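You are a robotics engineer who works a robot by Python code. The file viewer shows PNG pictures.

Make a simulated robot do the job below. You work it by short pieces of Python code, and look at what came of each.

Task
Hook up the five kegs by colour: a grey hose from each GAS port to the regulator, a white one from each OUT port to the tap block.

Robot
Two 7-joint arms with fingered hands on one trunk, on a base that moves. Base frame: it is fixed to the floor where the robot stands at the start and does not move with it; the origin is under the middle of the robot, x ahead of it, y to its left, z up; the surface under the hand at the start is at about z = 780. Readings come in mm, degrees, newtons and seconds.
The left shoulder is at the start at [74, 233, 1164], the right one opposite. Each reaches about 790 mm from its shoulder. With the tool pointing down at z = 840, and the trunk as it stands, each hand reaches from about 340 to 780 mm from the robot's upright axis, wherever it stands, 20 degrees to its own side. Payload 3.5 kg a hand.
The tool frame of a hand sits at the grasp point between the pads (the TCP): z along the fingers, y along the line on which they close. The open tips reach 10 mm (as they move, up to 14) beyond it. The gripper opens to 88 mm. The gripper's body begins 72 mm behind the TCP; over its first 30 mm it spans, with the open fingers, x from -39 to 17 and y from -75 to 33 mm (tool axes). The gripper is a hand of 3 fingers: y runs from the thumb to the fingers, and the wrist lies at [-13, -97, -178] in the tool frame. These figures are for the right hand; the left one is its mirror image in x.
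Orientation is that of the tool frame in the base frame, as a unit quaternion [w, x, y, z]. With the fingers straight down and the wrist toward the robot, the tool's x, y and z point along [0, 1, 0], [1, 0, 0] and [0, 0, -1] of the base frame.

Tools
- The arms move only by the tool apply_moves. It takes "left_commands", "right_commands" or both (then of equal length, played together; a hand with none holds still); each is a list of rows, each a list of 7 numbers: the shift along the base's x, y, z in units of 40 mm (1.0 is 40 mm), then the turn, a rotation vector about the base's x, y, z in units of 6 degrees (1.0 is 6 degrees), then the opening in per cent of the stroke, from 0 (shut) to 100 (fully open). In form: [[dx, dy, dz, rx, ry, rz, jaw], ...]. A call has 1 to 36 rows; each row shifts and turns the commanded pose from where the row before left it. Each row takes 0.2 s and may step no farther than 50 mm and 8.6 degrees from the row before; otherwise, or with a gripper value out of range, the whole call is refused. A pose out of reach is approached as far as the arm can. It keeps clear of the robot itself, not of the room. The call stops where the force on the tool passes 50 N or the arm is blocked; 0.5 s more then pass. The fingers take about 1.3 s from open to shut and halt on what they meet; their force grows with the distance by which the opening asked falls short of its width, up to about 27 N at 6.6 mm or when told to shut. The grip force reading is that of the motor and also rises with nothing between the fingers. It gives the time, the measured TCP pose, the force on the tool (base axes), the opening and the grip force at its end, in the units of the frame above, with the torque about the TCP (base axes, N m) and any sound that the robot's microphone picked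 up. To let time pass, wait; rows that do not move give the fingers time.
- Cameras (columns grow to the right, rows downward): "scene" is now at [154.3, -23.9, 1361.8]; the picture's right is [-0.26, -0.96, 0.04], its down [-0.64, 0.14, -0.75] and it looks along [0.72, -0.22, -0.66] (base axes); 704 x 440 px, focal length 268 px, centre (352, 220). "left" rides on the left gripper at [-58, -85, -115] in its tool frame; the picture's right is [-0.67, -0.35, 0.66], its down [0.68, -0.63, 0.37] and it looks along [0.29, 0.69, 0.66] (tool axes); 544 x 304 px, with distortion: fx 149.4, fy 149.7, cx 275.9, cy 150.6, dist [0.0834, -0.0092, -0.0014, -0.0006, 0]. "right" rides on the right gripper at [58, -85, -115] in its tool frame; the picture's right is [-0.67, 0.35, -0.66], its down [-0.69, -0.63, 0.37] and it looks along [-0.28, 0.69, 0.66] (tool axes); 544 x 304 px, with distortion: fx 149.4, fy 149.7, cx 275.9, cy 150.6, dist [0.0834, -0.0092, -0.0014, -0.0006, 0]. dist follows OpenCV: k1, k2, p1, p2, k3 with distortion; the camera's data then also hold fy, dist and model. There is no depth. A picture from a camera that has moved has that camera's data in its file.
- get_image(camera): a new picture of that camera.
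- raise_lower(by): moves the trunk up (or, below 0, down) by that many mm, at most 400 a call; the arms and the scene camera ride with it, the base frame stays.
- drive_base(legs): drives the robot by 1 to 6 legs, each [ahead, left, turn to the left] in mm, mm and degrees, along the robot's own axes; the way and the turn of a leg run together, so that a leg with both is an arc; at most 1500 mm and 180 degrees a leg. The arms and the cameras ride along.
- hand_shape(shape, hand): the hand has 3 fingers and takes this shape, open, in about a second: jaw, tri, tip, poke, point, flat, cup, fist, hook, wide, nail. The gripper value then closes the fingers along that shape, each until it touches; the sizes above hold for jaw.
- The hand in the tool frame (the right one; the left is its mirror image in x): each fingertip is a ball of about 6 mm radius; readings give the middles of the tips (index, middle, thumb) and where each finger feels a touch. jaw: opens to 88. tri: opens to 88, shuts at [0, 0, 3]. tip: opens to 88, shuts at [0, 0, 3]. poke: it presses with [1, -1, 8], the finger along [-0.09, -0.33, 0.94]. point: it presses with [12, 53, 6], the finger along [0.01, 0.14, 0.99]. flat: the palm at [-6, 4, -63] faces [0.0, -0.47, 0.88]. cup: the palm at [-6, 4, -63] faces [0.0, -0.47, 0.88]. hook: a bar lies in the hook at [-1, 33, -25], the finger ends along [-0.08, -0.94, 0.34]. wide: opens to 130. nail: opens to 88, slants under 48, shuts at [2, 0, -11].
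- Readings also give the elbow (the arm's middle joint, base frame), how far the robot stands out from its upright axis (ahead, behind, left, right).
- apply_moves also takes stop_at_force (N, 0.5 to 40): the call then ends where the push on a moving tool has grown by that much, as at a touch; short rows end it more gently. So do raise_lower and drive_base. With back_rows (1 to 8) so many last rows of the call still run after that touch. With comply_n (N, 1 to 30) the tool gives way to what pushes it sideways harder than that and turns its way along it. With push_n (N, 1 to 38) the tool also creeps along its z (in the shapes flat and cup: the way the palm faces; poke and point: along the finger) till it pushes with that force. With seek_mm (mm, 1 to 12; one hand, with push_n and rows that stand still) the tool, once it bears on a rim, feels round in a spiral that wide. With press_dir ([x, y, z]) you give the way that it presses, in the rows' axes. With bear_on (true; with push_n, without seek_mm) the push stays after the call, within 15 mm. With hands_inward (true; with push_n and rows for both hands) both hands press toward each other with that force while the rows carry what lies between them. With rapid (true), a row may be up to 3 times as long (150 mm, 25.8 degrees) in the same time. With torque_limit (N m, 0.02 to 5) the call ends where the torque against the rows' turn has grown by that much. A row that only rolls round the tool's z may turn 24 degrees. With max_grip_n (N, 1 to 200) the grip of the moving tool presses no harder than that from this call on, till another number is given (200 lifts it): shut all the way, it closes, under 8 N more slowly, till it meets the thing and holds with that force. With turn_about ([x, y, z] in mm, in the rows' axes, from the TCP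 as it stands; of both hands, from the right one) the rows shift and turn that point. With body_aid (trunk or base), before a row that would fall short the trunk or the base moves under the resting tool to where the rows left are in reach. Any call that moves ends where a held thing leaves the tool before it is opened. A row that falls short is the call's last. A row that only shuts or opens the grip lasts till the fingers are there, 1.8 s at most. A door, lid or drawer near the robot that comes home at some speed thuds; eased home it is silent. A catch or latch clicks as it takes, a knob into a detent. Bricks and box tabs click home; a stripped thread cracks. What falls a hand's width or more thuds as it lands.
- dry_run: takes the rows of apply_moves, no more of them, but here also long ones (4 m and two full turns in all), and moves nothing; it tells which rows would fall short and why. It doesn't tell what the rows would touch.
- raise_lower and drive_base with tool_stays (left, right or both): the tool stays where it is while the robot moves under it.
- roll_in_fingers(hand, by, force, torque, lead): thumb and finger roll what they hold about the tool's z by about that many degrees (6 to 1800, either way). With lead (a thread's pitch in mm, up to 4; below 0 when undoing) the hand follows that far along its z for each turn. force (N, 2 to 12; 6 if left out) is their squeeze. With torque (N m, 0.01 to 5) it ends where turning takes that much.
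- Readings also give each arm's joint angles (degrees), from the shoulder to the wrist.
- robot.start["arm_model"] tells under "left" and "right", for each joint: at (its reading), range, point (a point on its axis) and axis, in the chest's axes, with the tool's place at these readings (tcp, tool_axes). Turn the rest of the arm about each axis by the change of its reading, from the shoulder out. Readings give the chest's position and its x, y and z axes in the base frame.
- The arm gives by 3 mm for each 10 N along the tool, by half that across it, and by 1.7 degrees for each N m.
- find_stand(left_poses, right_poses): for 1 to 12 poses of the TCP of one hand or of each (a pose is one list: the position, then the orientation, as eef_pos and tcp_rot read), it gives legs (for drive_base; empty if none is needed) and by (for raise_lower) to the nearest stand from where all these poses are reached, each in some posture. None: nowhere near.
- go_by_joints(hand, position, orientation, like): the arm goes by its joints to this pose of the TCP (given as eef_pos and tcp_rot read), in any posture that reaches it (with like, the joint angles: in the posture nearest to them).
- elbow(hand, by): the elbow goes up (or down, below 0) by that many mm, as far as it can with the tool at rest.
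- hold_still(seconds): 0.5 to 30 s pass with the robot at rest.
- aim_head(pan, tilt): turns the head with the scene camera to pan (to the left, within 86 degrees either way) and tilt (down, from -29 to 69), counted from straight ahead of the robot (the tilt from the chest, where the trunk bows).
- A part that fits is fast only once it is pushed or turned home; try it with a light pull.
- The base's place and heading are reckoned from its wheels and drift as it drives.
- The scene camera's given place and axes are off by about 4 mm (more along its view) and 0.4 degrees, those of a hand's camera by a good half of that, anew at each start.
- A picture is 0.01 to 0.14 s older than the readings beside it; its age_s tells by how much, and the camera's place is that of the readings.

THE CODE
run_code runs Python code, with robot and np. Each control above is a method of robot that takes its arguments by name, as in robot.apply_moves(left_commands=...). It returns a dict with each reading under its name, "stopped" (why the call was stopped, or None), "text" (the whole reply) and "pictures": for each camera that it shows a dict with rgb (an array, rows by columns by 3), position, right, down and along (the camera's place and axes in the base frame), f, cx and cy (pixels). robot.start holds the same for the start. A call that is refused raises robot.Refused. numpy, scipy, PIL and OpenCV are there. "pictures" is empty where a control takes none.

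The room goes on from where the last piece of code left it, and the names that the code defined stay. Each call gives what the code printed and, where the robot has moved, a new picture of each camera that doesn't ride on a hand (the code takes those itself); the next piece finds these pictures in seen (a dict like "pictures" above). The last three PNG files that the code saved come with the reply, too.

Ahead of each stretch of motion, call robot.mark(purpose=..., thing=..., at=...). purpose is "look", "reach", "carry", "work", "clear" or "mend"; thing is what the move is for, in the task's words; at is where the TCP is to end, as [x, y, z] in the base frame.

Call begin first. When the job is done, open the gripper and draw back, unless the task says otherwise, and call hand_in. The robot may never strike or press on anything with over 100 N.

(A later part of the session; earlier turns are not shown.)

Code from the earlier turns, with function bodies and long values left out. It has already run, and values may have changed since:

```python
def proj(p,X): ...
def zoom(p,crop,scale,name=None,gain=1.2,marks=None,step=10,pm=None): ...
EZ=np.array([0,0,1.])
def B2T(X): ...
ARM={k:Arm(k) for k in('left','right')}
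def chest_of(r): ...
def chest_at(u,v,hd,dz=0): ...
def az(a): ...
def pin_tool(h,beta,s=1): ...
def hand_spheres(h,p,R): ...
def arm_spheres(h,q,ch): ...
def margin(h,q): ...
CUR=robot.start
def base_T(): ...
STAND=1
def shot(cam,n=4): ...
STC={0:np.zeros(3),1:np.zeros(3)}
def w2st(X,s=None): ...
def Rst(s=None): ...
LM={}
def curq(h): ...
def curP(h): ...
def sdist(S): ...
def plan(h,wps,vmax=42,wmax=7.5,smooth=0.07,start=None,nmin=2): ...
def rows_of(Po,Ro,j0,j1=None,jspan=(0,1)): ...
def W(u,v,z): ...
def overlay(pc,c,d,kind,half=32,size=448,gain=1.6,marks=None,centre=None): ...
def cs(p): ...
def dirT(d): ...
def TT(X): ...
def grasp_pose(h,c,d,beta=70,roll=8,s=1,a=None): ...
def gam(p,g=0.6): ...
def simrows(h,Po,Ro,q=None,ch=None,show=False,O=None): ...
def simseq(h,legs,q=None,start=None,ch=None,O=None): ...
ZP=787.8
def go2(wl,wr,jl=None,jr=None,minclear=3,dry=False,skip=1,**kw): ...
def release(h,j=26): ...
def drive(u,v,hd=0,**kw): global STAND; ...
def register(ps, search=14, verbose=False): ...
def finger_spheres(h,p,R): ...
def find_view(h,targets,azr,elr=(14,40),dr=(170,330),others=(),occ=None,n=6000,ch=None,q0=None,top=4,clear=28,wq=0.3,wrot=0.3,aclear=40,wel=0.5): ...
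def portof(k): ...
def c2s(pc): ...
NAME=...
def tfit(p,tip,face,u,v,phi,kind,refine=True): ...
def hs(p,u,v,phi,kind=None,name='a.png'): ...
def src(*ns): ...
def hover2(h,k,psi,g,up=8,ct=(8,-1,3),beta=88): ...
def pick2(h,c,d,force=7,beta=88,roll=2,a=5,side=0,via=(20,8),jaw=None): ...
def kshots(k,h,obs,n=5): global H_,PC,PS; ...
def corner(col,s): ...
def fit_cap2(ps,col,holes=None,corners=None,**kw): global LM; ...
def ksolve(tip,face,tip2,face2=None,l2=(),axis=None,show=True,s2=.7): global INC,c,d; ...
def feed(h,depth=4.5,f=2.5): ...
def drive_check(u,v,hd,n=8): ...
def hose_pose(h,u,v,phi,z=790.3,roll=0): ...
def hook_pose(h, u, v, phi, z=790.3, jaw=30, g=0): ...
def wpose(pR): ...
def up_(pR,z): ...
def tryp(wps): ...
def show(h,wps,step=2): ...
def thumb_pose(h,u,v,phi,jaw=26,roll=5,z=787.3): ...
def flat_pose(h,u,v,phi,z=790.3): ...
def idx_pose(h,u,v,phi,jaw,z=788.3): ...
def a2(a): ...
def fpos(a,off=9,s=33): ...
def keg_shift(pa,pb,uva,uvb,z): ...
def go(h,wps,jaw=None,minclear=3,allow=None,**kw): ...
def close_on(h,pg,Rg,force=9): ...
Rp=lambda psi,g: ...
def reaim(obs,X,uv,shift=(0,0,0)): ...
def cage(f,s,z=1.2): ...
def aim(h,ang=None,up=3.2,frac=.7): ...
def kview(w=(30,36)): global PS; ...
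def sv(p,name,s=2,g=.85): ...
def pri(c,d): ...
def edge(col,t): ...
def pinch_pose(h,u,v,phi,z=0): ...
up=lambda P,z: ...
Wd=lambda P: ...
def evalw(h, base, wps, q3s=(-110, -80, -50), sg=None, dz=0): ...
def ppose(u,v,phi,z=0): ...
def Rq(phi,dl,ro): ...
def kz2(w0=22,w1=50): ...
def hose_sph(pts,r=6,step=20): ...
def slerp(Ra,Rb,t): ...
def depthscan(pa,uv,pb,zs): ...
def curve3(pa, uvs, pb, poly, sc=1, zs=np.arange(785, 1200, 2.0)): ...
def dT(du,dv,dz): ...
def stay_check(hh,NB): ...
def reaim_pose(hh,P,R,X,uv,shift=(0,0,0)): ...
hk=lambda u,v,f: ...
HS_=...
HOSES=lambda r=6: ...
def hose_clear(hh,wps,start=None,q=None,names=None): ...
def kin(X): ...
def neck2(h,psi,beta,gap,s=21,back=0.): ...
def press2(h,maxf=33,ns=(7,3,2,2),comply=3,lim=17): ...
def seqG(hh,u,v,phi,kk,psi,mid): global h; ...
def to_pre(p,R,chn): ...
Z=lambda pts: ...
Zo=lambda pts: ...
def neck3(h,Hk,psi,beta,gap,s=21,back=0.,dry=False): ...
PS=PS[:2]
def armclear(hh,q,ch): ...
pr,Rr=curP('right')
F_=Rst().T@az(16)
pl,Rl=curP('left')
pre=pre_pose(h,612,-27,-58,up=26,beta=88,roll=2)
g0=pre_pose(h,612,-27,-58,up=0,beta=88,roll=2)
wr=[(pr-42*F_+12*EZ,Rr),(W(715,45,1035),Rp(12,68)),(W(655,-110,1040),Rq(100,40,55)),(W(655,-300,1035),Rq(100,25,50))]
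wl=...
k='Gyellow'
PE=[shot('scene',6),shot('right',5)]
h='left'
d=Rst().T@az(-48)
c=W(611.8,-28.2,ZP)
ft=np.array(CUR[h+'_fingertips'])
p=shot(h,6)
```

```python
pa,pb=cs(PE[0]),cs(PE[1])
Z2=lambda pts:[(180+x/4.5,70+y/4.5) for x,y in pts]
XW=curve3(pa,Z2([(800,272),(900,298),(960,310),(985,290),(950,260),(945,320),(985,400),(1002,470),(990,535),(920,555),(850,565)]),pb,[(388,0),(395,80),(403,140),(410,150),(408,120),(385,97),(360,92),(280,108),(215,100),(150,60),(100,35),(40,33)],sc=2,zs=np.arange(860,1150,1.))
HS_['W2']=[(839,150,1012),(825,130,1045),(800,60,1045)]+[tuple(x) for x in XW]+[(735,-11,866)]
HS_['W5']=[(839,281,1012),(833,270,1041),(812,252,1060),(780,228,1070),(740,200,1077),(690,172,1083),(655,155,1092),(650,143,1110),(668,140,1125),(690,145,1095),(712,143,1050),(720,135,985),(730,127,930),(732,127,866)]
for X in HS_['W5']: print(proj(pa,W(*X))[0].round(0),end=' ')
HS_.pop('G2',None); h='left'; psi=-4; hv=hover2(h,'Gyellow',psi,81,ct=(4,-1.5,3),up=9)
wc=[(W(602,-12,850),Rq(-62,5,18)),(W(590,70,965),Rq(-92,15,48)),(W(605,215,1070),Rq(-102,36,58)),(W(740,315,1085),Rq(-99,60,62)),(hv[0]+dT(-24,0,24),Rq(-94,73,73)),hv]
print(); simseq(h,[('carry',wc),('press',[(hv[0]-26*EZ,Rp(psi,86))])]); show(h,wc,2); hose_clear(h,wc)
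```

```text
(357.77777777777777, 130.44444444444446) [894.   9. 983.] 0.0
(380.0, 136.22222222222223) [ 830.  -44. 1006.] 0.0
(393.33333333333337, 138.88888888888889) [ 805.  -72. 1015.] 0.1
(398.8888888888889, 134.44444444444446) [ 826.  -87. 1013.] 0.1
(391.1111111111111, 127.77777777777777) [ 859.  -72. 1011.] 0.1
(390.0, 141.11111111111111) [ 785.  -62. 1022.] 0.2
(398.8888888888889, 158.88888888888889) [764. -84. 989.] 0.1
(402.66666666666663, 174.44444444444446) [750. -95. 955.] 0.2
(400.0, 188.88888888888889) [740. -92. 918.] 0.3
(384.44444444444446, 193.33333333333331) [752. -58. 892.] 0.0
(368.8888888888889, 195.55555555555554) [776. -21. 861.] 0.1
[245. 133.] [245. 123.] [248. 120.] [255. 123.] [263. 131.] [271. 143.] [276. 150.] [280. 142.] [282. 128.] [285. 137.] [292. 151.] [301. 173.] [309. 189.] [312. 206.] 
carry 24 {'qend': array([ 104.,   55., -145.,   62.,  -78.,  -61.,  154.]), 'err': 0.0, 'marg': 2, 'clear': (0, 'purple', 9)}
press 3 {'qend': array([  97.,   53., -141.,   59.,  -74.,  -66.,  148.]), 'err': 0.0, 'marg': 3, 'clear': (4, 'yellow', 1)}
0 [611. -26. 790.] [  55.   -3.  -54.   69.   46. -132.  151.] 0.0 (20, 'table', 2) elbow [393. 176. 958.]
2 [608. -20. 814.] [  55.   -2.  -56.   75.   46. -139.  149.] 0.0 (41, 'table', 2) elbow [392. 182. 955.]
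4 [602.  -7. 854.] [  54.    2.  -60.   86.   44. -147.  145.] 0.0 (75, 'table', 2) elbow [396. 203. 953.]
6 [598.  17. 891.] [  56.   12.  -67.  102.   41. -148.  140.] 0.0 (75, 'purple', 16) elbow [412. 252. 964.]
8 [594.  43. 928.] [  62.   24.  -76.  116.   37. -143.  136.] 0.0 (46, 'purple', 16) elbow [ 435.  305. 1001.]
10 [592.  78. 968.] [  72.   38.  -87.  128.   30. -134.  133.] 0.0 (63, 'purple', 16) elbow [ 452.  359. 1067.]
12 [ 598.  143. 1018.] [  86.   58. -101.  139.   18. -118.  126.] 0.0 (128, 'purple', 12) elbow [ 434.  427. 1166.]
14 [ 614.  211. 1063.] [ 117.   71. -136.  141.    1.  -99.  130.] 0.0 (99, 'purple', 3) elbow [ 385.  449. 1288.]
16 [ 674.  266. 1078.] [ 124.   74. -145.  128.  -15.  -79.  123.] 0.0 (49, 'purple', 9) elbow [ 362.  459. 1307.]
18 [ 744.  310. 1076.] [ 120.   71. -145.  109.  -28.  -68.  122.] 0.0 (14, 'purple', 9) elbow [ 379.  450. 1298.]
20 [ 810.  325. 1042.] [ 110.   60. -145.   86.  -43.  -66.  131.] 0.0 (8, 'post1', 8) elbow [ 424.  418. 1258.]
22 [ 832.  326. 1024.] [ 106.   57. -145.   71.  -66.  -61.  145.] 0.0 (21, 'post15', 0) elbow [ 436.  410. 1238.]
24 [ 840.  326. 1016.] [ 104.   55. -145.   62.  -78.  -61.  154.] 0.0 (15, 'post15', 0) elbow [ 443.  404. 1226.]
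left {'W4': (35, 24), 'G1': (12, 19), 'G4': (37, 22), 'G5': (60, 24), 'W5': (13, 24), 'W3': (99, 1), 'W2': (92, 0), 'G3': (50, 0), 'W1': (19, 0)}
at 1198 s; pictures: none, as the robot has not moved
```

```python
print([j['range'] for j in robot.start['arm_model']['left']['joints']] if 'joints' in robot.start['arm_model']['left'] else robot.start['arm_model']['left'].keys())
h='left'; w0=[(W(602,-15,850),Rq(-64,5,20)),(W(600,0,950),Rq(-92,15,48)),(W(620,10,1030),Rq(-102,30,58))]
Po,Ro=plan(h,w0); s0=simrows(h,Po[1:],Ro[1:]); print('lift',s0); C0,CR0=chest_of(CUR)
for NB in[(118,180,0),(80,200,0),(118,240,0),(80,270,0)]:
    Cw,CRw=chest_at(*NB); chn=(w2st(Cw),Rst().T@CRw); Q=chn[1]@CR0.T; st=(chn[0]+Q@(w0[-1][0]-C0),Q@w0[-1][1]); print(NB,'start',TT(st[0]).round(0))
    for psi in(-10,-3):
        h='left'; hv=hover2(h,'Gyellow',psi,81,ct=(4,-1.5,3),up=9)
        w1=[(W(690,300,1090),Rq(-101,50,60)),(W(775,325,1078),Rq(psi-93,66,66)),(hv[0]+dT(-18,0,22),Rq(psi-90,75,75)),hv]
        Po,Ro=plan(h,w1,start=st); q=s0['qend']; worst=(999,); mm=99
        for p_,R_ in zip(Po[1:],Ro[1:].as_matrix()):
            q,er=ARM[h].ik(chn[1].T@(p_-chn[0]),chn[1].T@R_,q,margin=2); S,_=arm_spheres(h,q,chn); worst=min(worst,sdist(S[4:])); mm=min(mm,margin(h,q))
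        print('   G2',psi,q.round(0),'m%d'%mm,worst)
    for psi in(15,30):
        print('   W1',psi,evalw('right',NB,seqG('right',565,138,117,'Opurple',psi,[(565,138,840),(550,160,930),(545,240,1020)]))[:1])
h='left'
S,_=arm_spheres(h,curq(h),chest_of(CUR)); pp,RR=curP(h); print([(i,(RR.T@(s[:3]-pp)).round(0).tolist(),s[3]) for i,s in enumerate(S[:13])])
```

```text
dict_keys(['at', 'range', 'point', 'axis', 'slides', 'tcp', 'tool_axes'])
lift {'qend': array([  94.,   35.,  -99.,  123.,   24., -119.,  123.]), 'err': 0.0, 'marg': 19, 'clear': (25, 'table', 2)}
(118, 180, 0) start [ 704.  -24. 1030.]
   G2 -10 [ 114.  101. -145.  120.  -73.  -43.  101.] m2 (-32, 'post1', 4)
   G2 -3 [ 114.  100. -145.  124.  -54.  -47.   87.] m2 (-43, 'post1', 4)
   W1 15 [(13, [60, 22, -80, 117, 46, -86, 87], [109, 1, -98, 113, 8, -73, 53], (10, 'post1', 0))]
   W1 30 [(12, [97, 18, -110, 117, 42, -66, 122], [148, -9, -122, 111, -8, -79, 113], (18, 'post1', 0))]
(80, 200, 0) start [ 666.   -4. 1030.]
   G2 -10 [ 114.   91. -145.  113.  -67.  -47.  105.] m2 (0, 'purple', 5)
   G2 -3 [ 114.   90. -145.  117.  -50.  -50.   93.] m2 (-4, 'purple', 5)
   W1 15 [(16, [32, 8, -50, 111, 43, -95, 49], [77, 6, -80, 111, 6, -55, 7], (10, 'post1', 0))]
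   W1 30 [(15, [32, 8, -50, 111, 43, -95, 49], [86, 13, -85, 108, -5, -30, 14], (18, 'post1', 0))]
(118, 240, 0) start [ 704.   36. 1030.]
   G2 -10 [ 115.   89. -145.  123.  -52.  -51.   91.] m2 (-2, 'post1', 4)
   G2 -3 [ 115.   86. -145.  126.  -36.  -58.   83.] m2 (-3, 'post1', 4)
   W1 15 [(6, [92, 31, -110, 122, 36, -62, 114], [133, 2, -115, 123, 8, -85, 89], (10, 'post1', 0))]
   W1 30 [(5, [92, 31, -110, 122, 36, -62, 114], [135, 5, -123, 120, -19, -75, 99], (18, 'post1', 0))]
(80, 270, 0) start [ 666.   66. 1030.]
   G2 -10 [ 116.   78. -145.  115.  -47.  -54.   96.] m2 (11, 'purple', 5)
   G2 -3 [ 116.   76. -145.  118.  -31.  -60.   89.] m2 (7, 'purple', 5)
   W1 15 [(8, [93, 35, -110, 117, 36, -51, 106], [125, 11, -116, 121, -4, -75, 82], (10, 'post1', 0))]
   W1 30 [(8, [93, 35, -110, 117, 36, -51, 106], [124, 16, -121, 117, -33, -60, 92], (18, 'post1', 0))]
[(0, [-0.0, 23.0, -23.0], np.float64(8.0)), (1, [-2.0, 33.0, -48.0], np.float64(10.0)), (2, [2.0, -27.0, -23.0], np.float64(8.0)), (3, [2.0, -40.0, -48.0], np.float64(12.0)), (4, [7.0, -44.0, -73.0], np.float64(16.0)), (5, [13.0, 3.0, -88.0], np.float64(28.0)), (6, [13.0, -47.0, -95.0], np.float64(29.0)), (7, [15.0, -64.0, -134.0], np.float64(40.0)), (8, [15.0, -99.0, -181.0], np.float64(50.0)), (9, [-59.0, -95.0, -126.0], np.float64(20.0)), (10, [-28.0, -80.0, -128.0], np.float64(22.0)), (11, [70.0, -83.0, -181.0], np.float64(52.0)), (12, [125.0, -67.0, -180.0], np.float64(52.0))]
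at 1198 s; pictures: none, as the robot has not moved
```

```python
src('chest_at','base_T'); print(base_T(),STC[STAND],TT(C0),[dirT(CR0[:,i]) for i in range(3)])
Cw,CRw=chest_at(115,25,0); print(B2T(Cw),TT(w2st(Cw)),[dirT((Rst().T@CRw)[:,i]) for i in range(3)]); print(robot.start['arm_model']['left']['range'])
```

```text
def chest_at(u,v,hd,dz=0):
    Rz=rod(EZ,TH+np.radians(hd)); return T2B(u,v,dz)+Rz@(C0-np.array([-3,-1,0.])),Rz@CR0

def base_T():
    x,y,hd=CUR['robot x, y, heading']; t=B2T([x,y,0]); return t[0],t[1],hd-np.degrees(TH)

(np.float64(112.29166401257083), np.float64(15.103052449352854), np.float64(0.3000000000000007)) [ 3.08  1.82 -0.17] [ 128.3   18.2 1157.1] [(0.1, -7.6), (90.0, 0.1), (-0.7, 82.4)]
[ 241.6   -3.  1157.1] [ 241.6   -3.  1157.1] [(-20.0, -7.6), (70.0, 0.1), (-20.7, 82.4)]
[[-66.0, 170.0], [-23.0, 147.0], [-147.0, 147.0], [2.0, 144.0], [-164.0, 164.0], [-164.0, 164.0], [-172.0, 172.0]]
at 1198 s; pictures: none, as the robot has not moved
```

```python
C0,CR0=chest_of(robot.start); Cw,CRw=chest_at(115,25,0); print(TT(w2st(Cw)),[dirT((Rst().T@CRw)[:,i]) for i in range(3)])
Cn,CRn=chest_of(CUR)
for NB in[(118,180,0),(80,200,0),(118,240,0),(80,270,0)]:
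    Cw,CRw=chest_at(*NB); chn=(w2st(Cw),Rst().T@CRw); Q=chn[1]@CRn.T; st=(chn[0]+Q@(w0[-1][0]-Cn),Q@w0[-1][1]); print(NB,'start',TT(st[0]).round(0))
    for psi in(-10,-3):
        h='left'; hv=hover2(h,'Gyellow',psi,81,ct=(4,-1.5,3),up=9)
        w1=[(W(690,300,1090),Rq(-101,45,60)),(W(785,325,1078),Rq(psi-93,64,66)),(hv[0]+dT(-14,0,22),Rq(psi-90,75,75)),hv]
        Po,Ro=plan(h,w1,start=st); q=s0['qend']; worst=(999,); mm=99
        for p_,R_ in zip(Po[1:],Ro[1:].as_matrix()):
            q,er=ARM[h].ik(chn[1].T@(p_-chn[0]),chn[1].T@R_,q,margin=2); S,_=arm_spheres(h,q,chn); worst=min(worst,sdist(S[4:])); mm=min(mm,margin(h,q))
        print('   G2',psi,q.round(0),'m%d'%mm,worst)
    for psi in(15,30):
        print('   W1',psi,evalw('right',NB,seqG('right',565,138,117,'Opurple',psi,[(565,138,840),(550,160,930),(545,240,1020)]))[:1])
h='left'
```

```text
[ 133.9   25.7 1147.9] [(0.0, -8.2), (90.0, 0.0), (-0.0, 81.8)]
(118, 180, 0) start [ 627.  172. 1016.]
   G2 -10 [ 112.   45. -141.   74.  -68.  -52.  137.] m5 (11, 'purple', 5)
   G2 -3 [ 113.   45. -141.   79.  -54.  -48.  124.] m6 (9, 'post1', 4)
   W1 15 [(11, [41, 34, -50, 116, 49, -88, 70], [86, 29, -85, 116, 5, -62, 28], (10, 'post1', 0))]
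   W1 30 [(10, [41, 34, -50, 116, 49, -88, 70], [89, 36, -89, 114, -12, -36, 32], (18, 'post1', 0))]
(80, 200, 0) start [ 589.  192. 1016.]
   G2 -10 [ 108.   37. -141.   59.  -72.  -50.  147.] m6 (12, 'purple', 5)
   G2 -3 [ 110.   38. -139.   65.  -59.  -45.  132.] m7 (10, 'post1', 4)
   W1 15 [(14, [93, 47, -110, 111, 41, -49, 108], [126, 21, -126, 112, -2, -70, 89], (10, 'post1', 0))]
   W1 30 [(14, [45, 38, -50, 110, 52, -80, 65], [86, 39, -85, 109, -17, -25, 30], (18, 'post1', 0))]
(118, 240, 0) start [ 627.  232. 1016.]
   G2 -10 [ 113.   38. -139.   74.  -59.  -48.  130.] m7 (12, 'purple', 5)
   G2 -3 [ 114.   38. -138.   79.  -44.  -46.  116.] m8 (10, 'post1', 4)
   W1 15 [(5, [40, 47, -50, 120, 52, -79, 67], [78, 40, -81, 125, 3, -58, 21], (10, 'post1', 0))]
   W1 30 [(4, [89, 56, -110, 121, 35, -53, 110], [122, 35, -129, 121, -31, -62, 91], (18, 'post1', 0))]
(80, 270, 0) start [ 589.  262. 1016.]
   G2 -10 [ 109.   30. -138.   58.  -66.  -44.  140.] m8 (13, 'purple', 5)
   G2 -3 [ 110.   30. -136.   63.  -50.  -40.  124.] m10 (10, 'post1', 4)
   W1 15 [(8, [90, 59, -110, 114, 36, -42, 100], [115, 40, -120, 121, -13, -64, 74], (10, 'post1', 0))]
   W1 30 [(9, [66, 60, -80, 114, 49, -54, 77], [89, 52, -93, 116, -39, -24, 53], (18, 'post1', 0))]
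at 1198 s; pictures: none, as the robot has not moved
```

```python
h='left'; NB=(90,190,0)
w0=[(W(602,-12,850),Rq(-64,5,20)),(W(598,20,950),Rq(-92,15,48)),(W(615,50,1035),Rq(-102,28,56))]
simseq(h,[('lift',w0)]); hose_clear(h,w0)
robot.mark(purpose='carry',thing='grey hose plug to the GAS port of the ginger keg',at=[float(x) for x in hover2(h,'Gyellow',-5,81)[0]])
go(h,w0,vmax=26,max_grip_n=13); print(CUR[h+'_fingertips'])
drive_check(*NB); p=shot(h,4); sv(p,'a.png',2)
```

```text
lift 14 {'qend': array([  93.,   43.,  -99.,  130.,   23., -117.,  123.]), 'err': 0.0, 'marg': 14, 'clear': (25, 'table', 2)}
left {'W4': (124, 3), 'G1': (58, 9), 'G4': (257, 14), 'G5': (272, 9), 'W5': (103, 14), 'W3': (99, 1), 'W2': (92, 0), 'G3': (50, 0), 'W1': (19, 0)}
t 1201.0 stop=None | T [ 614.9   49.4 1034.4] F [ 0.4  0.9 -0.1] w 10.4 gf 13.2 q [  93   43  -99  130   25 -119  124] || left_touch: [[-4.9, 7.8, 3.0], [7.6, 6.4, 3.1], [0.2, -7.5, 2.1]] ; left joints allow a turn about the tool's z of: [110.0, -100.0]
[[-5.0, 10.8, 2.8], [8.9, 10.4, 3.3], [0.3, -10.3, 2.2]]
left (76, 'purple', 31, np.float64(1.0)) end (76, 'purple', 31, np.float64(1.0))
right (174, 'green', 19, np.float64(1.0)) end (174, 'green', 19, np.float64(1.0))
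at 1201 s; pictures: scene, a.png
```

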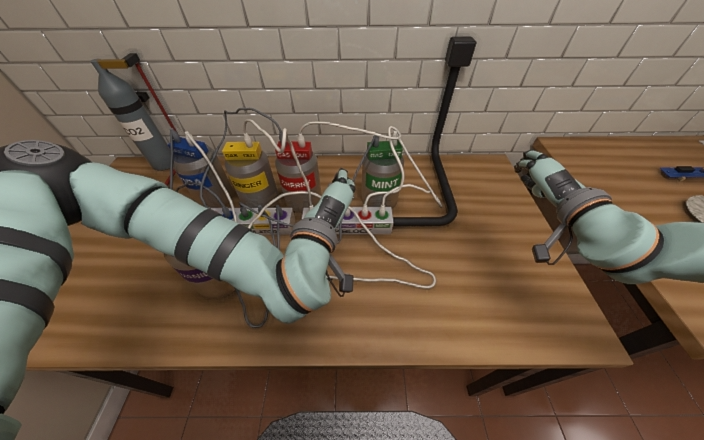

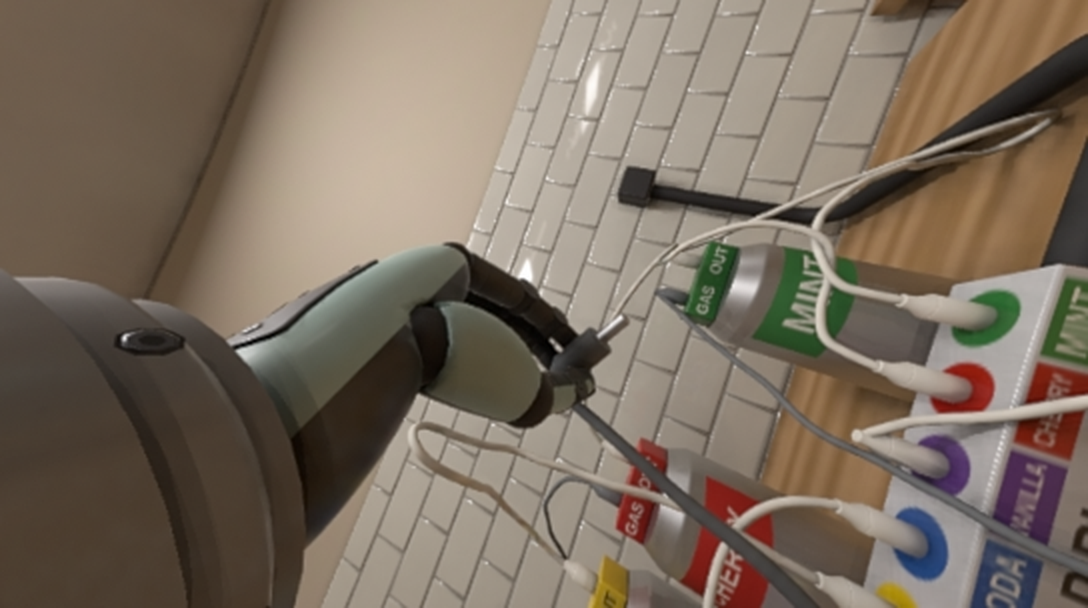

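```python
ps=shot('scene',5); pa,pb=cs(ps),cs(p)
pol=[(565,560),(530,525),(490,490),(450,474),(420,455),(413,432),(430,425),(460,442),(500,447),(560,467),(620,485),(680,508),(760,545),(820,578)]
X5=curve3(pa,Z2([(320,232),(365,275),(410,325),(450,370),(468,320),(470,272),(492,335),(530,415),(565,490),(585,560)]),pb,pol,sc=2,zs=np.arange(880,1200,1.))
zoom(gam(ps,.85),(220,100,340,220),6,step=10).save('b.png')
drive(*NB); print(CUR[h+'_fingertips'],CUR[h+'_force'])
p=shot('scene',6); PF=p; zoom(gam(p,.85),(240,70,560,350),4.5,step=20).save('a.png')
```

```text
(251.11111111111111, 121.55555555555556) [ 804.  244. 1059.] 0.0
(261.1111111111111, 131.11111111111111) [ 751.  209. 1068.] 0.2
(271.1111111111111, 142.22222222222223) [ 707.  179. 1071.] 0.0
(280.0, 152.22222222222223) [ 654.  149. 1086.] 0.1
(284.0, 141.11111111111111) [ 642.  134. 1116.] 0.2
(284.44444444444446, 130.44444444444446) [ 667.  137. 1120.] 0.1
(289.3333333333333, 144.44444444444446) [ 680.  138. 1084.] 0.0
(297.77777777777777, 162.22222222222223) [ 675.  127. 1048.] 0.0
(305.55555555555554, 178.88888888888889) [ 627.  107. 1048.] 0.0
(310.0, 194.44444444444446) [714. 123. 925.] 0.0
stop None base [ 86.7 188.    0.1] []
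[[-5.0, 10.8, 2.8], [8.9, 10.4, 3.3], [0.3, -10.3, 2.2]] [0.5, -0.5, 0.0]
at 1203 s; pictures: scene, b.png, a.png
```

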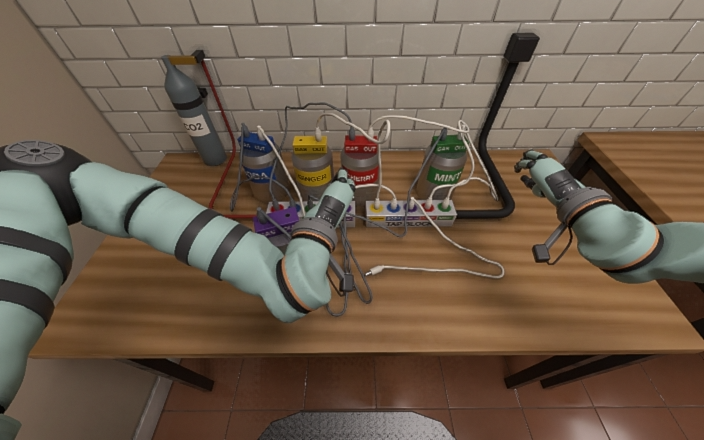

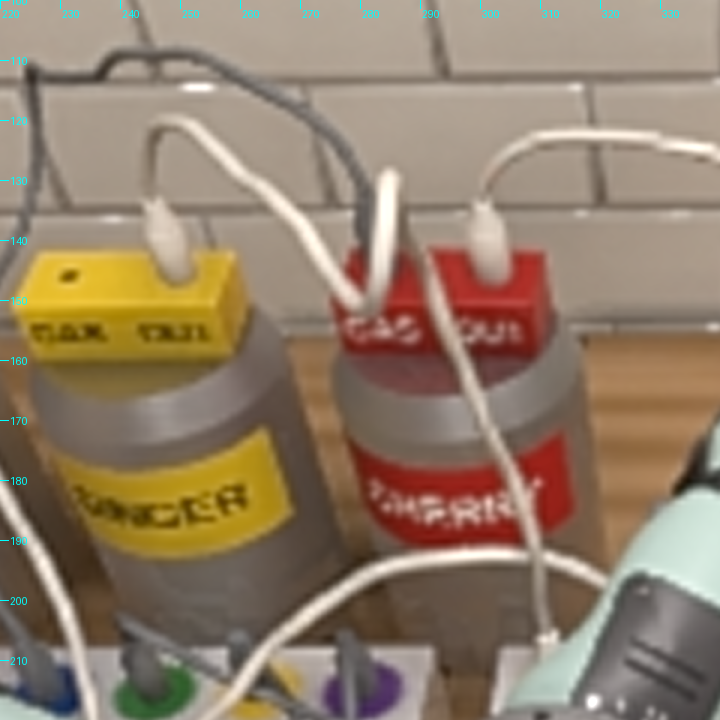

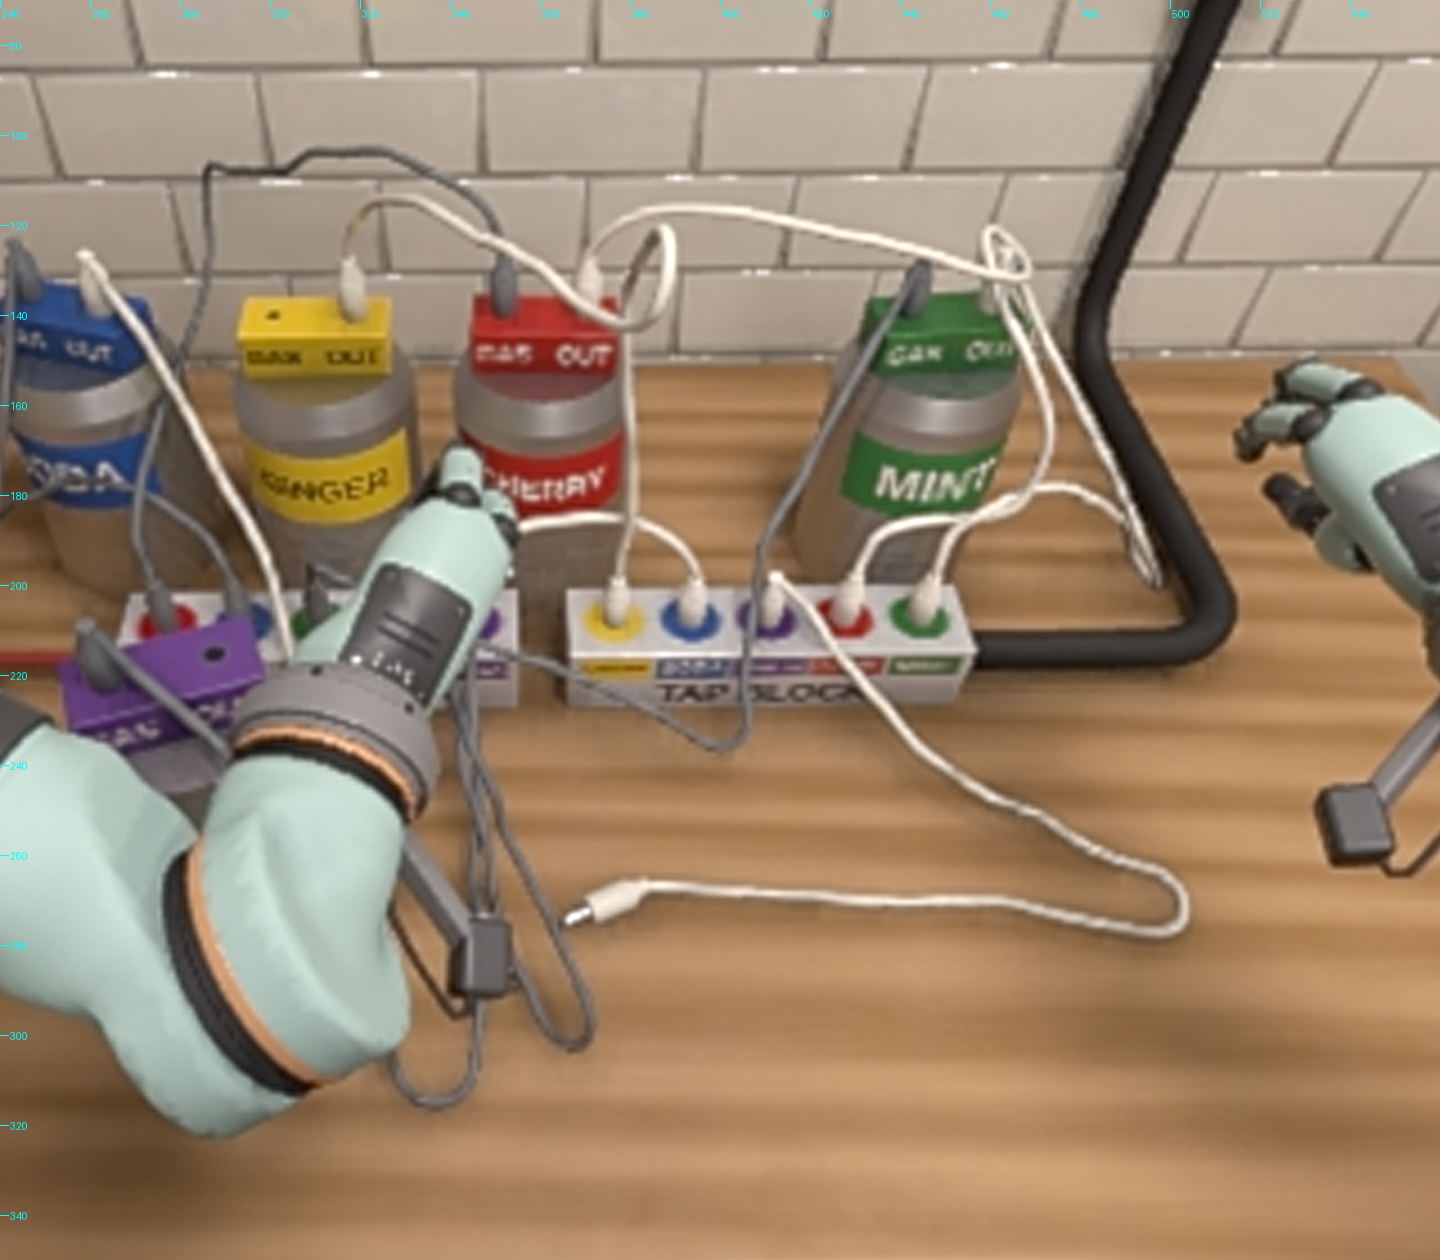

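```python
register([PF])
HS_['W5']=[(839,281,1012),(830,268,1043),(804,244,1059),(751,209,1068),(707,179,1071),(654,149,1086),(642,134,1116),(667,137,1120),(680,138,1084),(700,135,1040),(715,130,980),(725,126,925),(732,127,866)]
h='left'; psi=-8; hv=hover2(h,'Gyellow',psi,81,ct=(4,-1.5,3),up=9); ch=chest_of(CUR)
w1=[(W(670,295,1090),Rq(-101,42,58)),(W(785,325,1082),Rq(psi-93,63,65)),(hv[0]+dT(-14,0,24),Rq(psi-90,75,75)),hv]
simseq(h,[('carry',w1),('press',[(hv[0]-26*EZ,Rp(psi,86))])]); show(h,w1,2); hose_clear(h,w1)
ql,er=ARM[h].ik(ch[1].T@(hv[0]-ch[0]),ch[1].T@hv[1],np.array([108,38,-139,62,-66,-48,140.]),40,margin=4)
So=arm_spheres('left',ql,ch)[0]; Og=np.vstack([hand_spheres('left',*hv),finger_spheres('left',*hv)]); HG=portof(k)
V=find_view('right',[HG+2*EZ,HG+12*EZ],(-170,-108),elr=(8,30),dr=(120,380),others=[So,HOSES()],occ=[Og,Og],aclear=18,clear=22,q0=np.array([50,50,-40,100,0,-40,60.]),n=14000,top=8)
```

```text
stand 12 [ 6.02 10.96 -0.56] n 2 median err 0.1 bad []
carry 13 {'qend': array([ 107.,   39., -139.,   63.,  -68.,  -49.,  140.]), 'err': 0.0, 'marg': 8, 'clear': (14, 'purple', 9)}
press 3 {'qend': array([ 101.,   38., -136.,   60.,  -64.,  -54.,  134.]), 'err': 0.0, 'marg': 9, 'clear': (5, 'yellow', 1)}
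0 [ 589.  226. 1033.] [  93.   43. -100.  130.   25. -118.  124.] 0.0 (74, 'purple', 2) elbow [ 452.  527. 1175.]
2 [ 621.  253. 1055.] [ 101.   49. -105.  128.   22. -107.  119.] 0.0 (69, 'purple', 3) elbow [ 441.  545. 1218.]
4 [ 679.  294. 1085.] [ 110.   55. -114.  121.   12.  -88.  111.] 0.0 (44, 'purple', 9) elbow [ 421.  563. 1265.]
6 [ 750.  316. 1084.] [ 113.   53. -122.  105.   -3.  -71.  106.] 0.0 (19, 'post1', 9) elbow [ 425.  550. 1271.]
8 [ 805.  325. 1060.] [ 109.   46. -128.   87.  -21.  -60.  109.] 0.0 (18, 'post1', 8) elbow [ 441.  527. 1248.]
10 [ 830.  326. 1032.] [ 107.   42. -133.   74.  -43.  -52.  119.] 0.0 (28, 'post15', 0) elbow [ 450.  513. 1229.]
12 [ 838.  326. 1018.] [ 107.   40. -138.   65.  -65.  -48.  137.] 0.0 (18, 'post15', 0) elbow [ 454.  502. 1226.]
13 [ 839.  326. 1016.] [ 107.   39. -139.   63.  -68.  -49.  140.] 0.0 (17, 'post15', 0) elbow [ 454.  499. 1225.]
left {'W4': (32, 13), 'G1': (24, 6), 'G4': (34, 10), 'G5': (57, 12), 'W5': (15, 13), 'W3': (346, 0), 'W2': (130, 10), 'G3': (118, 9), 'W1': (277, 0)}
598 found
tcp [ 794.  113. 1077.] cam [ 644.  135. 1050.] az -135 el 14 L 282 rot 18 sc 2.07 [ 56.  29. -33.  88. -12. -40.  69.] [23. 81.]
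tcp [ 849.   77. 1103.] cam [ 696.   61. 1083.] az -118 el 19 L 319 rot 15 sc 1.99 [ 75.  44. -54.  70.  13. -11.  52.] [26. 34.]
tcp [ 728.   66. 1001.] cam [ 587.  121. 1035.] az -141 el 9 L 330 rot 38 sc 1.98 [ 43.  28. -29. 105.   7. -70.  80.] [48. 34.]
tcp [ 750.   51. 1014.] cam [ 605.   89. 1053.] az -134 el 12 L 341 rot 36 sc 1.82 [ 49.  38. -31. 101.  18. -60.  77.] [53. 43.]
tcp [ 747.   60. 1066.] cam [ 598.   81. 1032.] az -134 el 8 L 349 rot 15 sc 1.50 [ 46.  39. -32. 103. -11. -41.  68.] [59. 52.]
tcp [ 788.  134. 1088.] cam [ 642.  129. 1041.] az -135 el 12 L 286 rot 52 sc 1.93 [ 47.   7.  -6.  77. -38.   8.  69.] [ 23. 256.]
tcp [ 844.  292. 1099.] cam [ 709.  296. 1024.] az -166 el 18 L 139 rot 28 sc 1.86 [ 84.   2. -53.  40. -42. -41.  72.] [ 78. 138.]
tcp [ 819.    1. 1027.] cam [ 675.    1. 1083.] az -117 el 16 L 379 rot 41 sc 1.86 [ 74.  55. -61.  74.  57. -20.  52.] [25. 43.]
at 1203 s; pictures: none, as the robot has not moved
```

```python
w1=[(W(665,295,1098),Rq(-101,40,55)),(W(790,326,1096),Rq(psi-93,62,62)),(hv[0]+dT(-8,0,30),Rq(psi-90,74,74)),hv]
pr,Rr=curP('right'); VO=V[3]; wr=[(W(690,-20,1035),slerp(Rr,VO[2],.6)),(VO[1],VO[2])]
hose_clear('right',wr); hose_clear('left',w1); go2(w1,wr,dry=True,vmax=26)
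go2(w1,wr,jl=0,jr=8,vmax=26,max_grip_n=13,minclear=14)
print(CUR['left_fingertips'])
kshots(k,h,'right',4); sv(PS[0],'b.png',2); sv(PS[1],'c.png',2); PS=PS[:2]; kz2(50,40)
```

```text
right {'W4': (115, 7), 'G1': (207, 7), 'G4': (160, 7), 'G5': (331, 7), 'W5': (65, 7), 'W3': (133, 5), 'W2': (27, 7), 'G3': (74, 7), 'W1': (131, 7)}
left {'W4': (32, 13), 'G1': (36, 6), 'G4': (30, 10), 'G5': (57, 13), 'W5': (14, 10), 'W3': (346, 0), 'W2': (130, 10), 'G3': (119, 9), 'W1': (277, 0)}
17 rows (17, 'post15', 0, 'left', 16) 0 [ 106.   41. -135.   63.  -72.  -46.  139.] [  98.   58. -104.  102.   14.  -60.  143.] 
17 rows (17, 'post15', 0, 'left', 16) 0 [ 106.   41. -135.   63.  -72.  -46.  139.] [  98.   58. -104.  102.   14.  -60.  143.] 
t 1207.7 stop=None | T [ 838.6  325.4 1016.5] F [-0.9  0.4  0.6] w 9.9 gf 13.2 q [ 103   44 -126   66  -79  -40  135] || left_touch: [[-4.4, 7.7, 3.1], [9.1, 7.0, 2.7], [-1.1, -7.8, 2.0]] ; left joints allow a turn about the tool's z of: [50.0, -220.0] ; right joints allow a turn about the tool's z of: [120.0, -320.0]
t 1207.7 stop=None | T [ 749.9   49.3 1014. ] F [-0.2  0.9  0.6] w 7.9 gf 0.1 q [  98   59 -104  103   14  -60  143] || left_touch: [[-4.4, 7.7, 3.1], [9.1, 7.0, 2.7], [-1.1, -7.8, 2.0]] ; left joints allow a turn about the tool's z of: [50.0, -220.0] ; right joints allow a turn about the tool's z of: [120.0, -320.0]
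[[-5.0, 10.8, 2.8], [8.3, 10.7, 4.5], [-0.3, -10.3, 2.0]]
at 1208 s; pictures: scene, b.png, c.png, a.png
```

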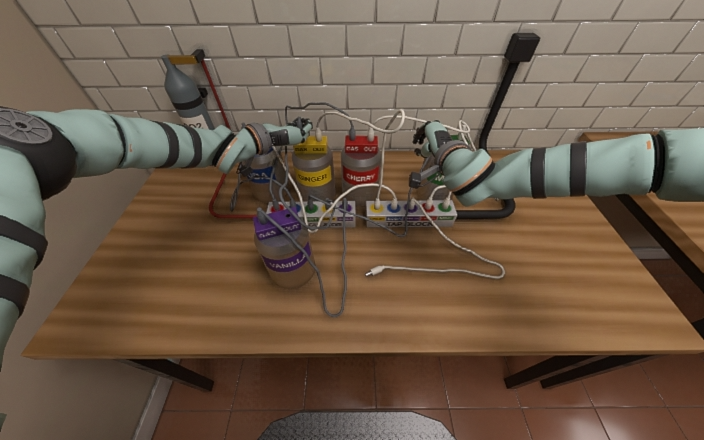

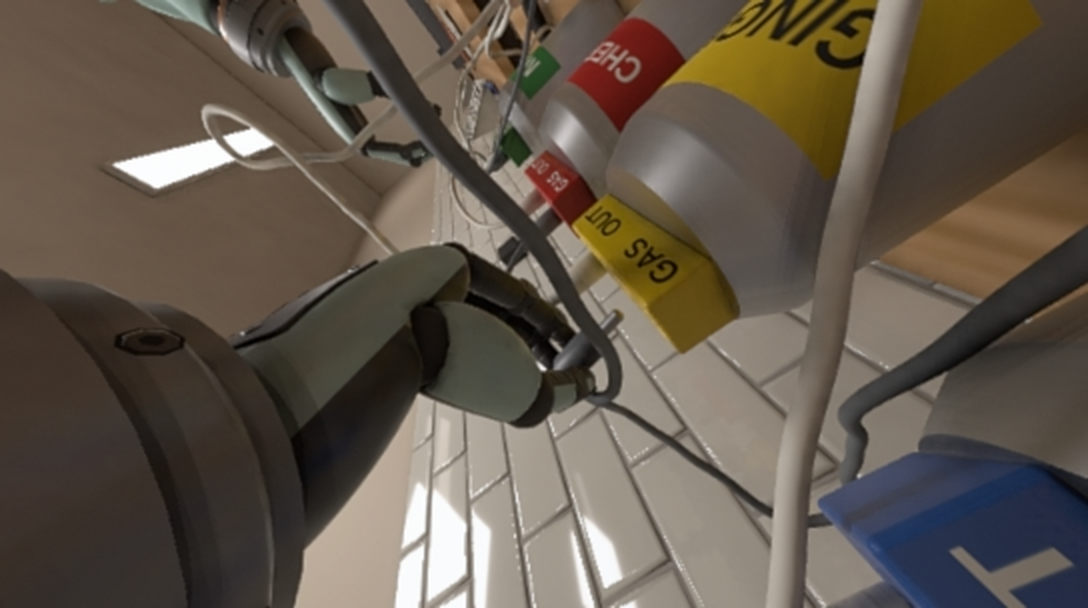

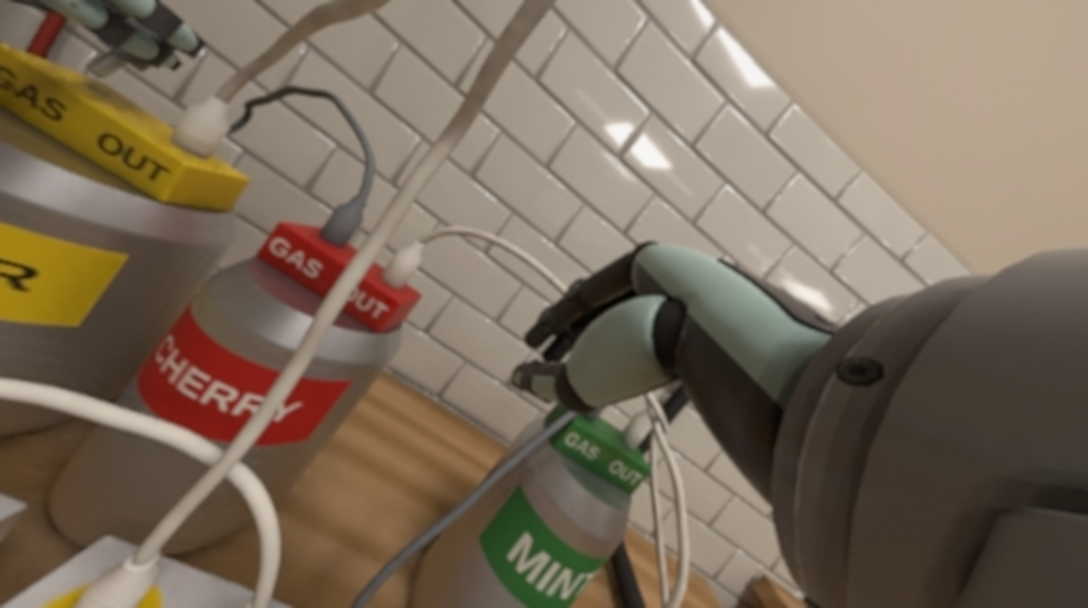

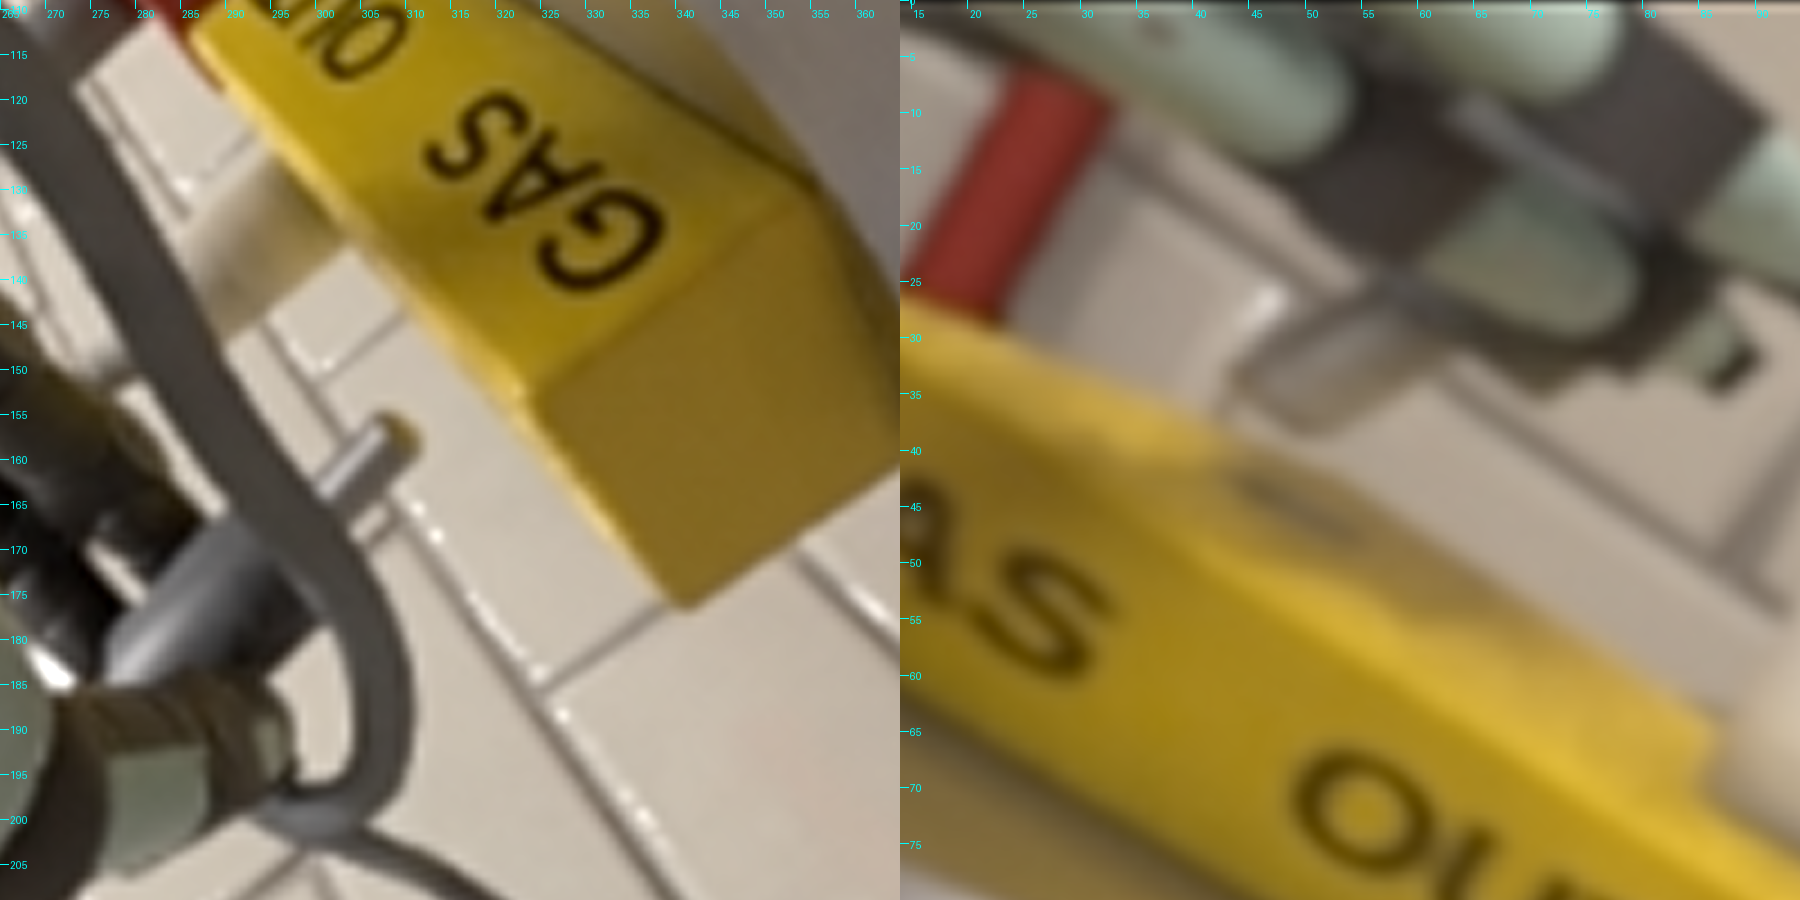

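```python
pcs,E=fit_cap2(PS,'yellow',holes={1:{'Gyellow':(49.3,45.3)}},corners={0:{'FL':(323.3,153.7),'BL':(341.3,177)},1:{'FR':(87.5,87),'BR':(124,89.5)}})
PC=[c2s(p) for p in pcs]; H_=w2st(LM[k]); pp,RR=curP(h); c=pp+RR@np.array([-4,-1.5,3]); d=RR@pin_tool(h,88)
ksolve((309.5,157.3),(298.2,168.5),(47.6,35.8),l2=[(57.5,29)],s2=.8)
zoom(gam(PC[1],.8),(0,0,140,120),7,step=10,marks=[H_]+[w2st(corner('yellow',s)) for s in((-1,1),(-1,-1),(1,1),(1,-1))]).save('b.png')
```

```text
left 12 shift [-1.9  1.7 -2.2] [-0.05 -0.1  -0.04]
right 11 shift [10.4 -1.5 12.7] [-0.95  1.8   1.34]
[40.97 19.22 30.   -1.07 -0.16]
res [-0.   0.2 -0.9  0.9 -1.4  2.2  0.4] tip sd [0.4 0.4 0.3]
beta 95 dir [-0.23  0.05 -0.97] tip-hole [-5.2 -1.1  9.4]
at 1208 s; pictures: a.png, b.png
```

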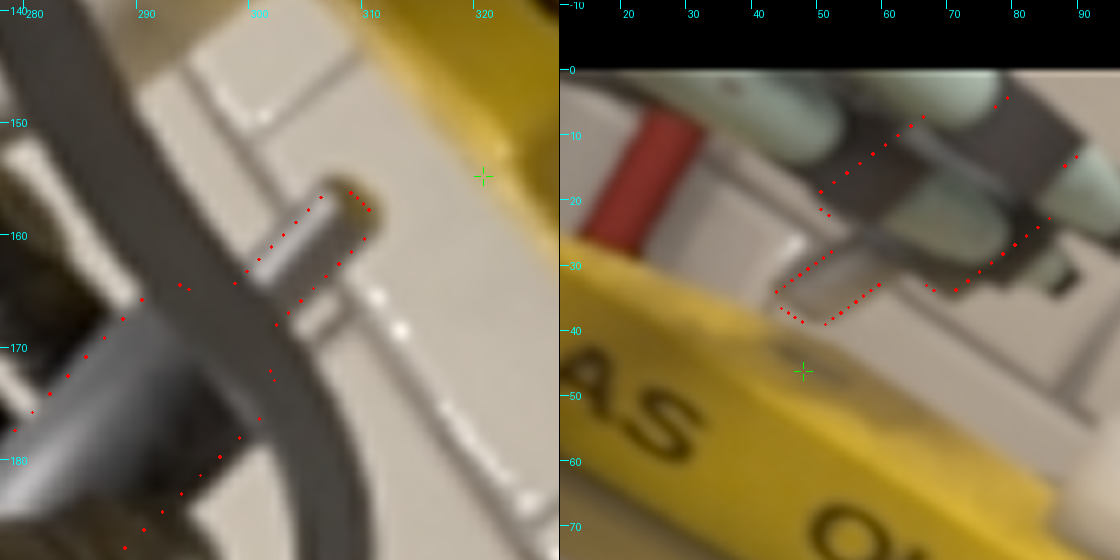

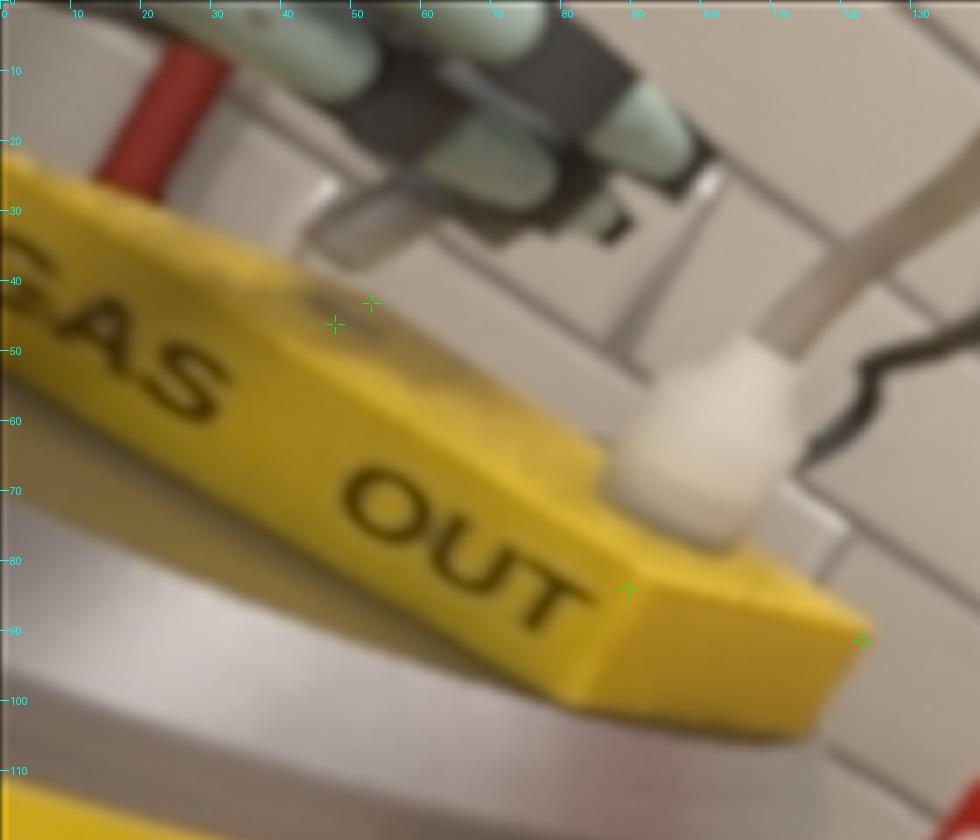

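```python
pcs,E=fit_cap2(PS,'yellow',holes={1:{'Gyellow':(49.3,45.3)}},corners={0:{'FL':(323.3,153.7),'BL':(341.3,177)},1:{'FR':(91.3,81),'BR':(125,90)}})
PC=[c2s(p) for p in pcs]; H_=w2st(LM[k]); c=pp+RR@np.array([-4,-1.5,3]); d=RR@pin_tool(h,88)
ksolve((309.5,157.3),(298.2,168.5),(47.6,35.8),l2=[(57.5,29)],s2=.8)
print([proj(PC[1],X)[0].round(1) for X in [H_]+[w2st(corner('yellow',s)) for s in((-1,1),(-1,-1),(1,1),(1,-1))]], (RR.T@(kin(c)-pp)).round(1))
```

```text
left 12 shift [-1.9  1.7 -2.2] [-0.05 -0.1  -0.04]
right 13 shift [ 6.1 -3.4 -0.3] [0.   0.06 1.01]
[40.97 19.22 30.   -1.07 -0.16]
res [ 0.2 -0.2 -0.5  0.5 -0.4  0.4  0.3] tip sd [0.4 0.4 0.3]
beta 96 dir [-0.25  0.06 -0.97] tip-hole [-5.4 -1.   9.2]
[array([49. , 45.1]), array([-0.5, 21.6]), array([92.2, 81.4]), array([53.4, 42.8]), array([124.6,  89.8])] [-3.5  1.9  4.6]
at 1208 s; pictures: a.png
```

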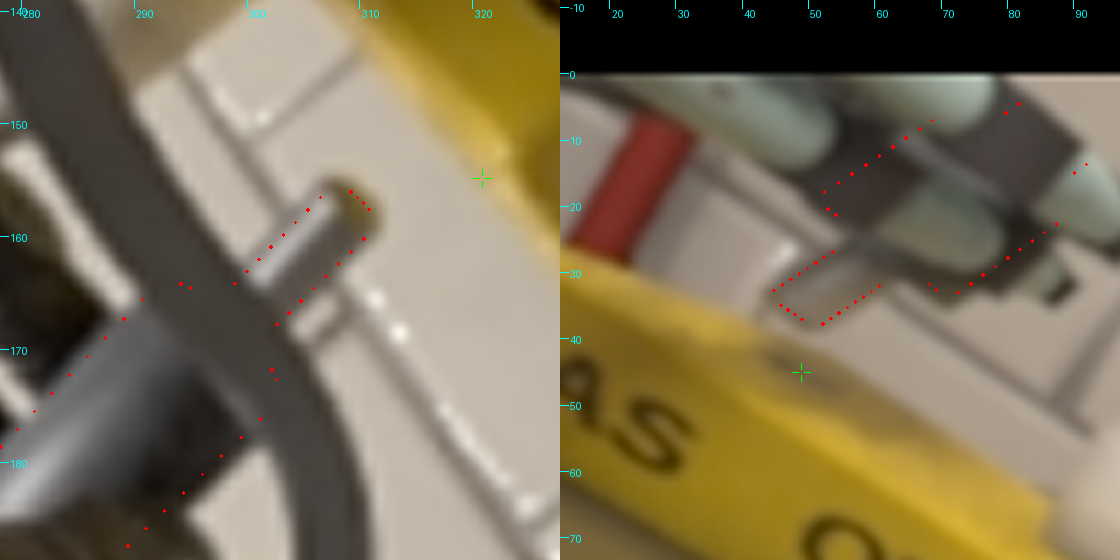

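```python
robot.mark(purpose='work',thing='put the plug into the port '+NAME[k],at=[float(x) for x in portof(k)+np.array([0,0,25])])
aim(h,8,up=4)
print(armclear(h,curq(h),chest_of(CUR)))
kshots(k,h,'right',5); PS=PS[:2]; kz2(44,28)
```

```text
t 1209.2 stop=None | T [ 838.9  326.9 1013.5] F [-0.   0.3  0.4] w 9.9 gf 13.6 q [  97   44 -121   64  -74  -47  126] || left_touch: [[-4.9, 8.7, 3.5], [8.0, 7.4, 2.6], [-0.9, -7.0, 1.9]] ; left joints allow a turn about the tool's z of: [60.0, -90.0]
((42, 'yellow', 1), array([ 449.,  532., 1187.]))
at 1209 s; pictures: scene, a.png
```

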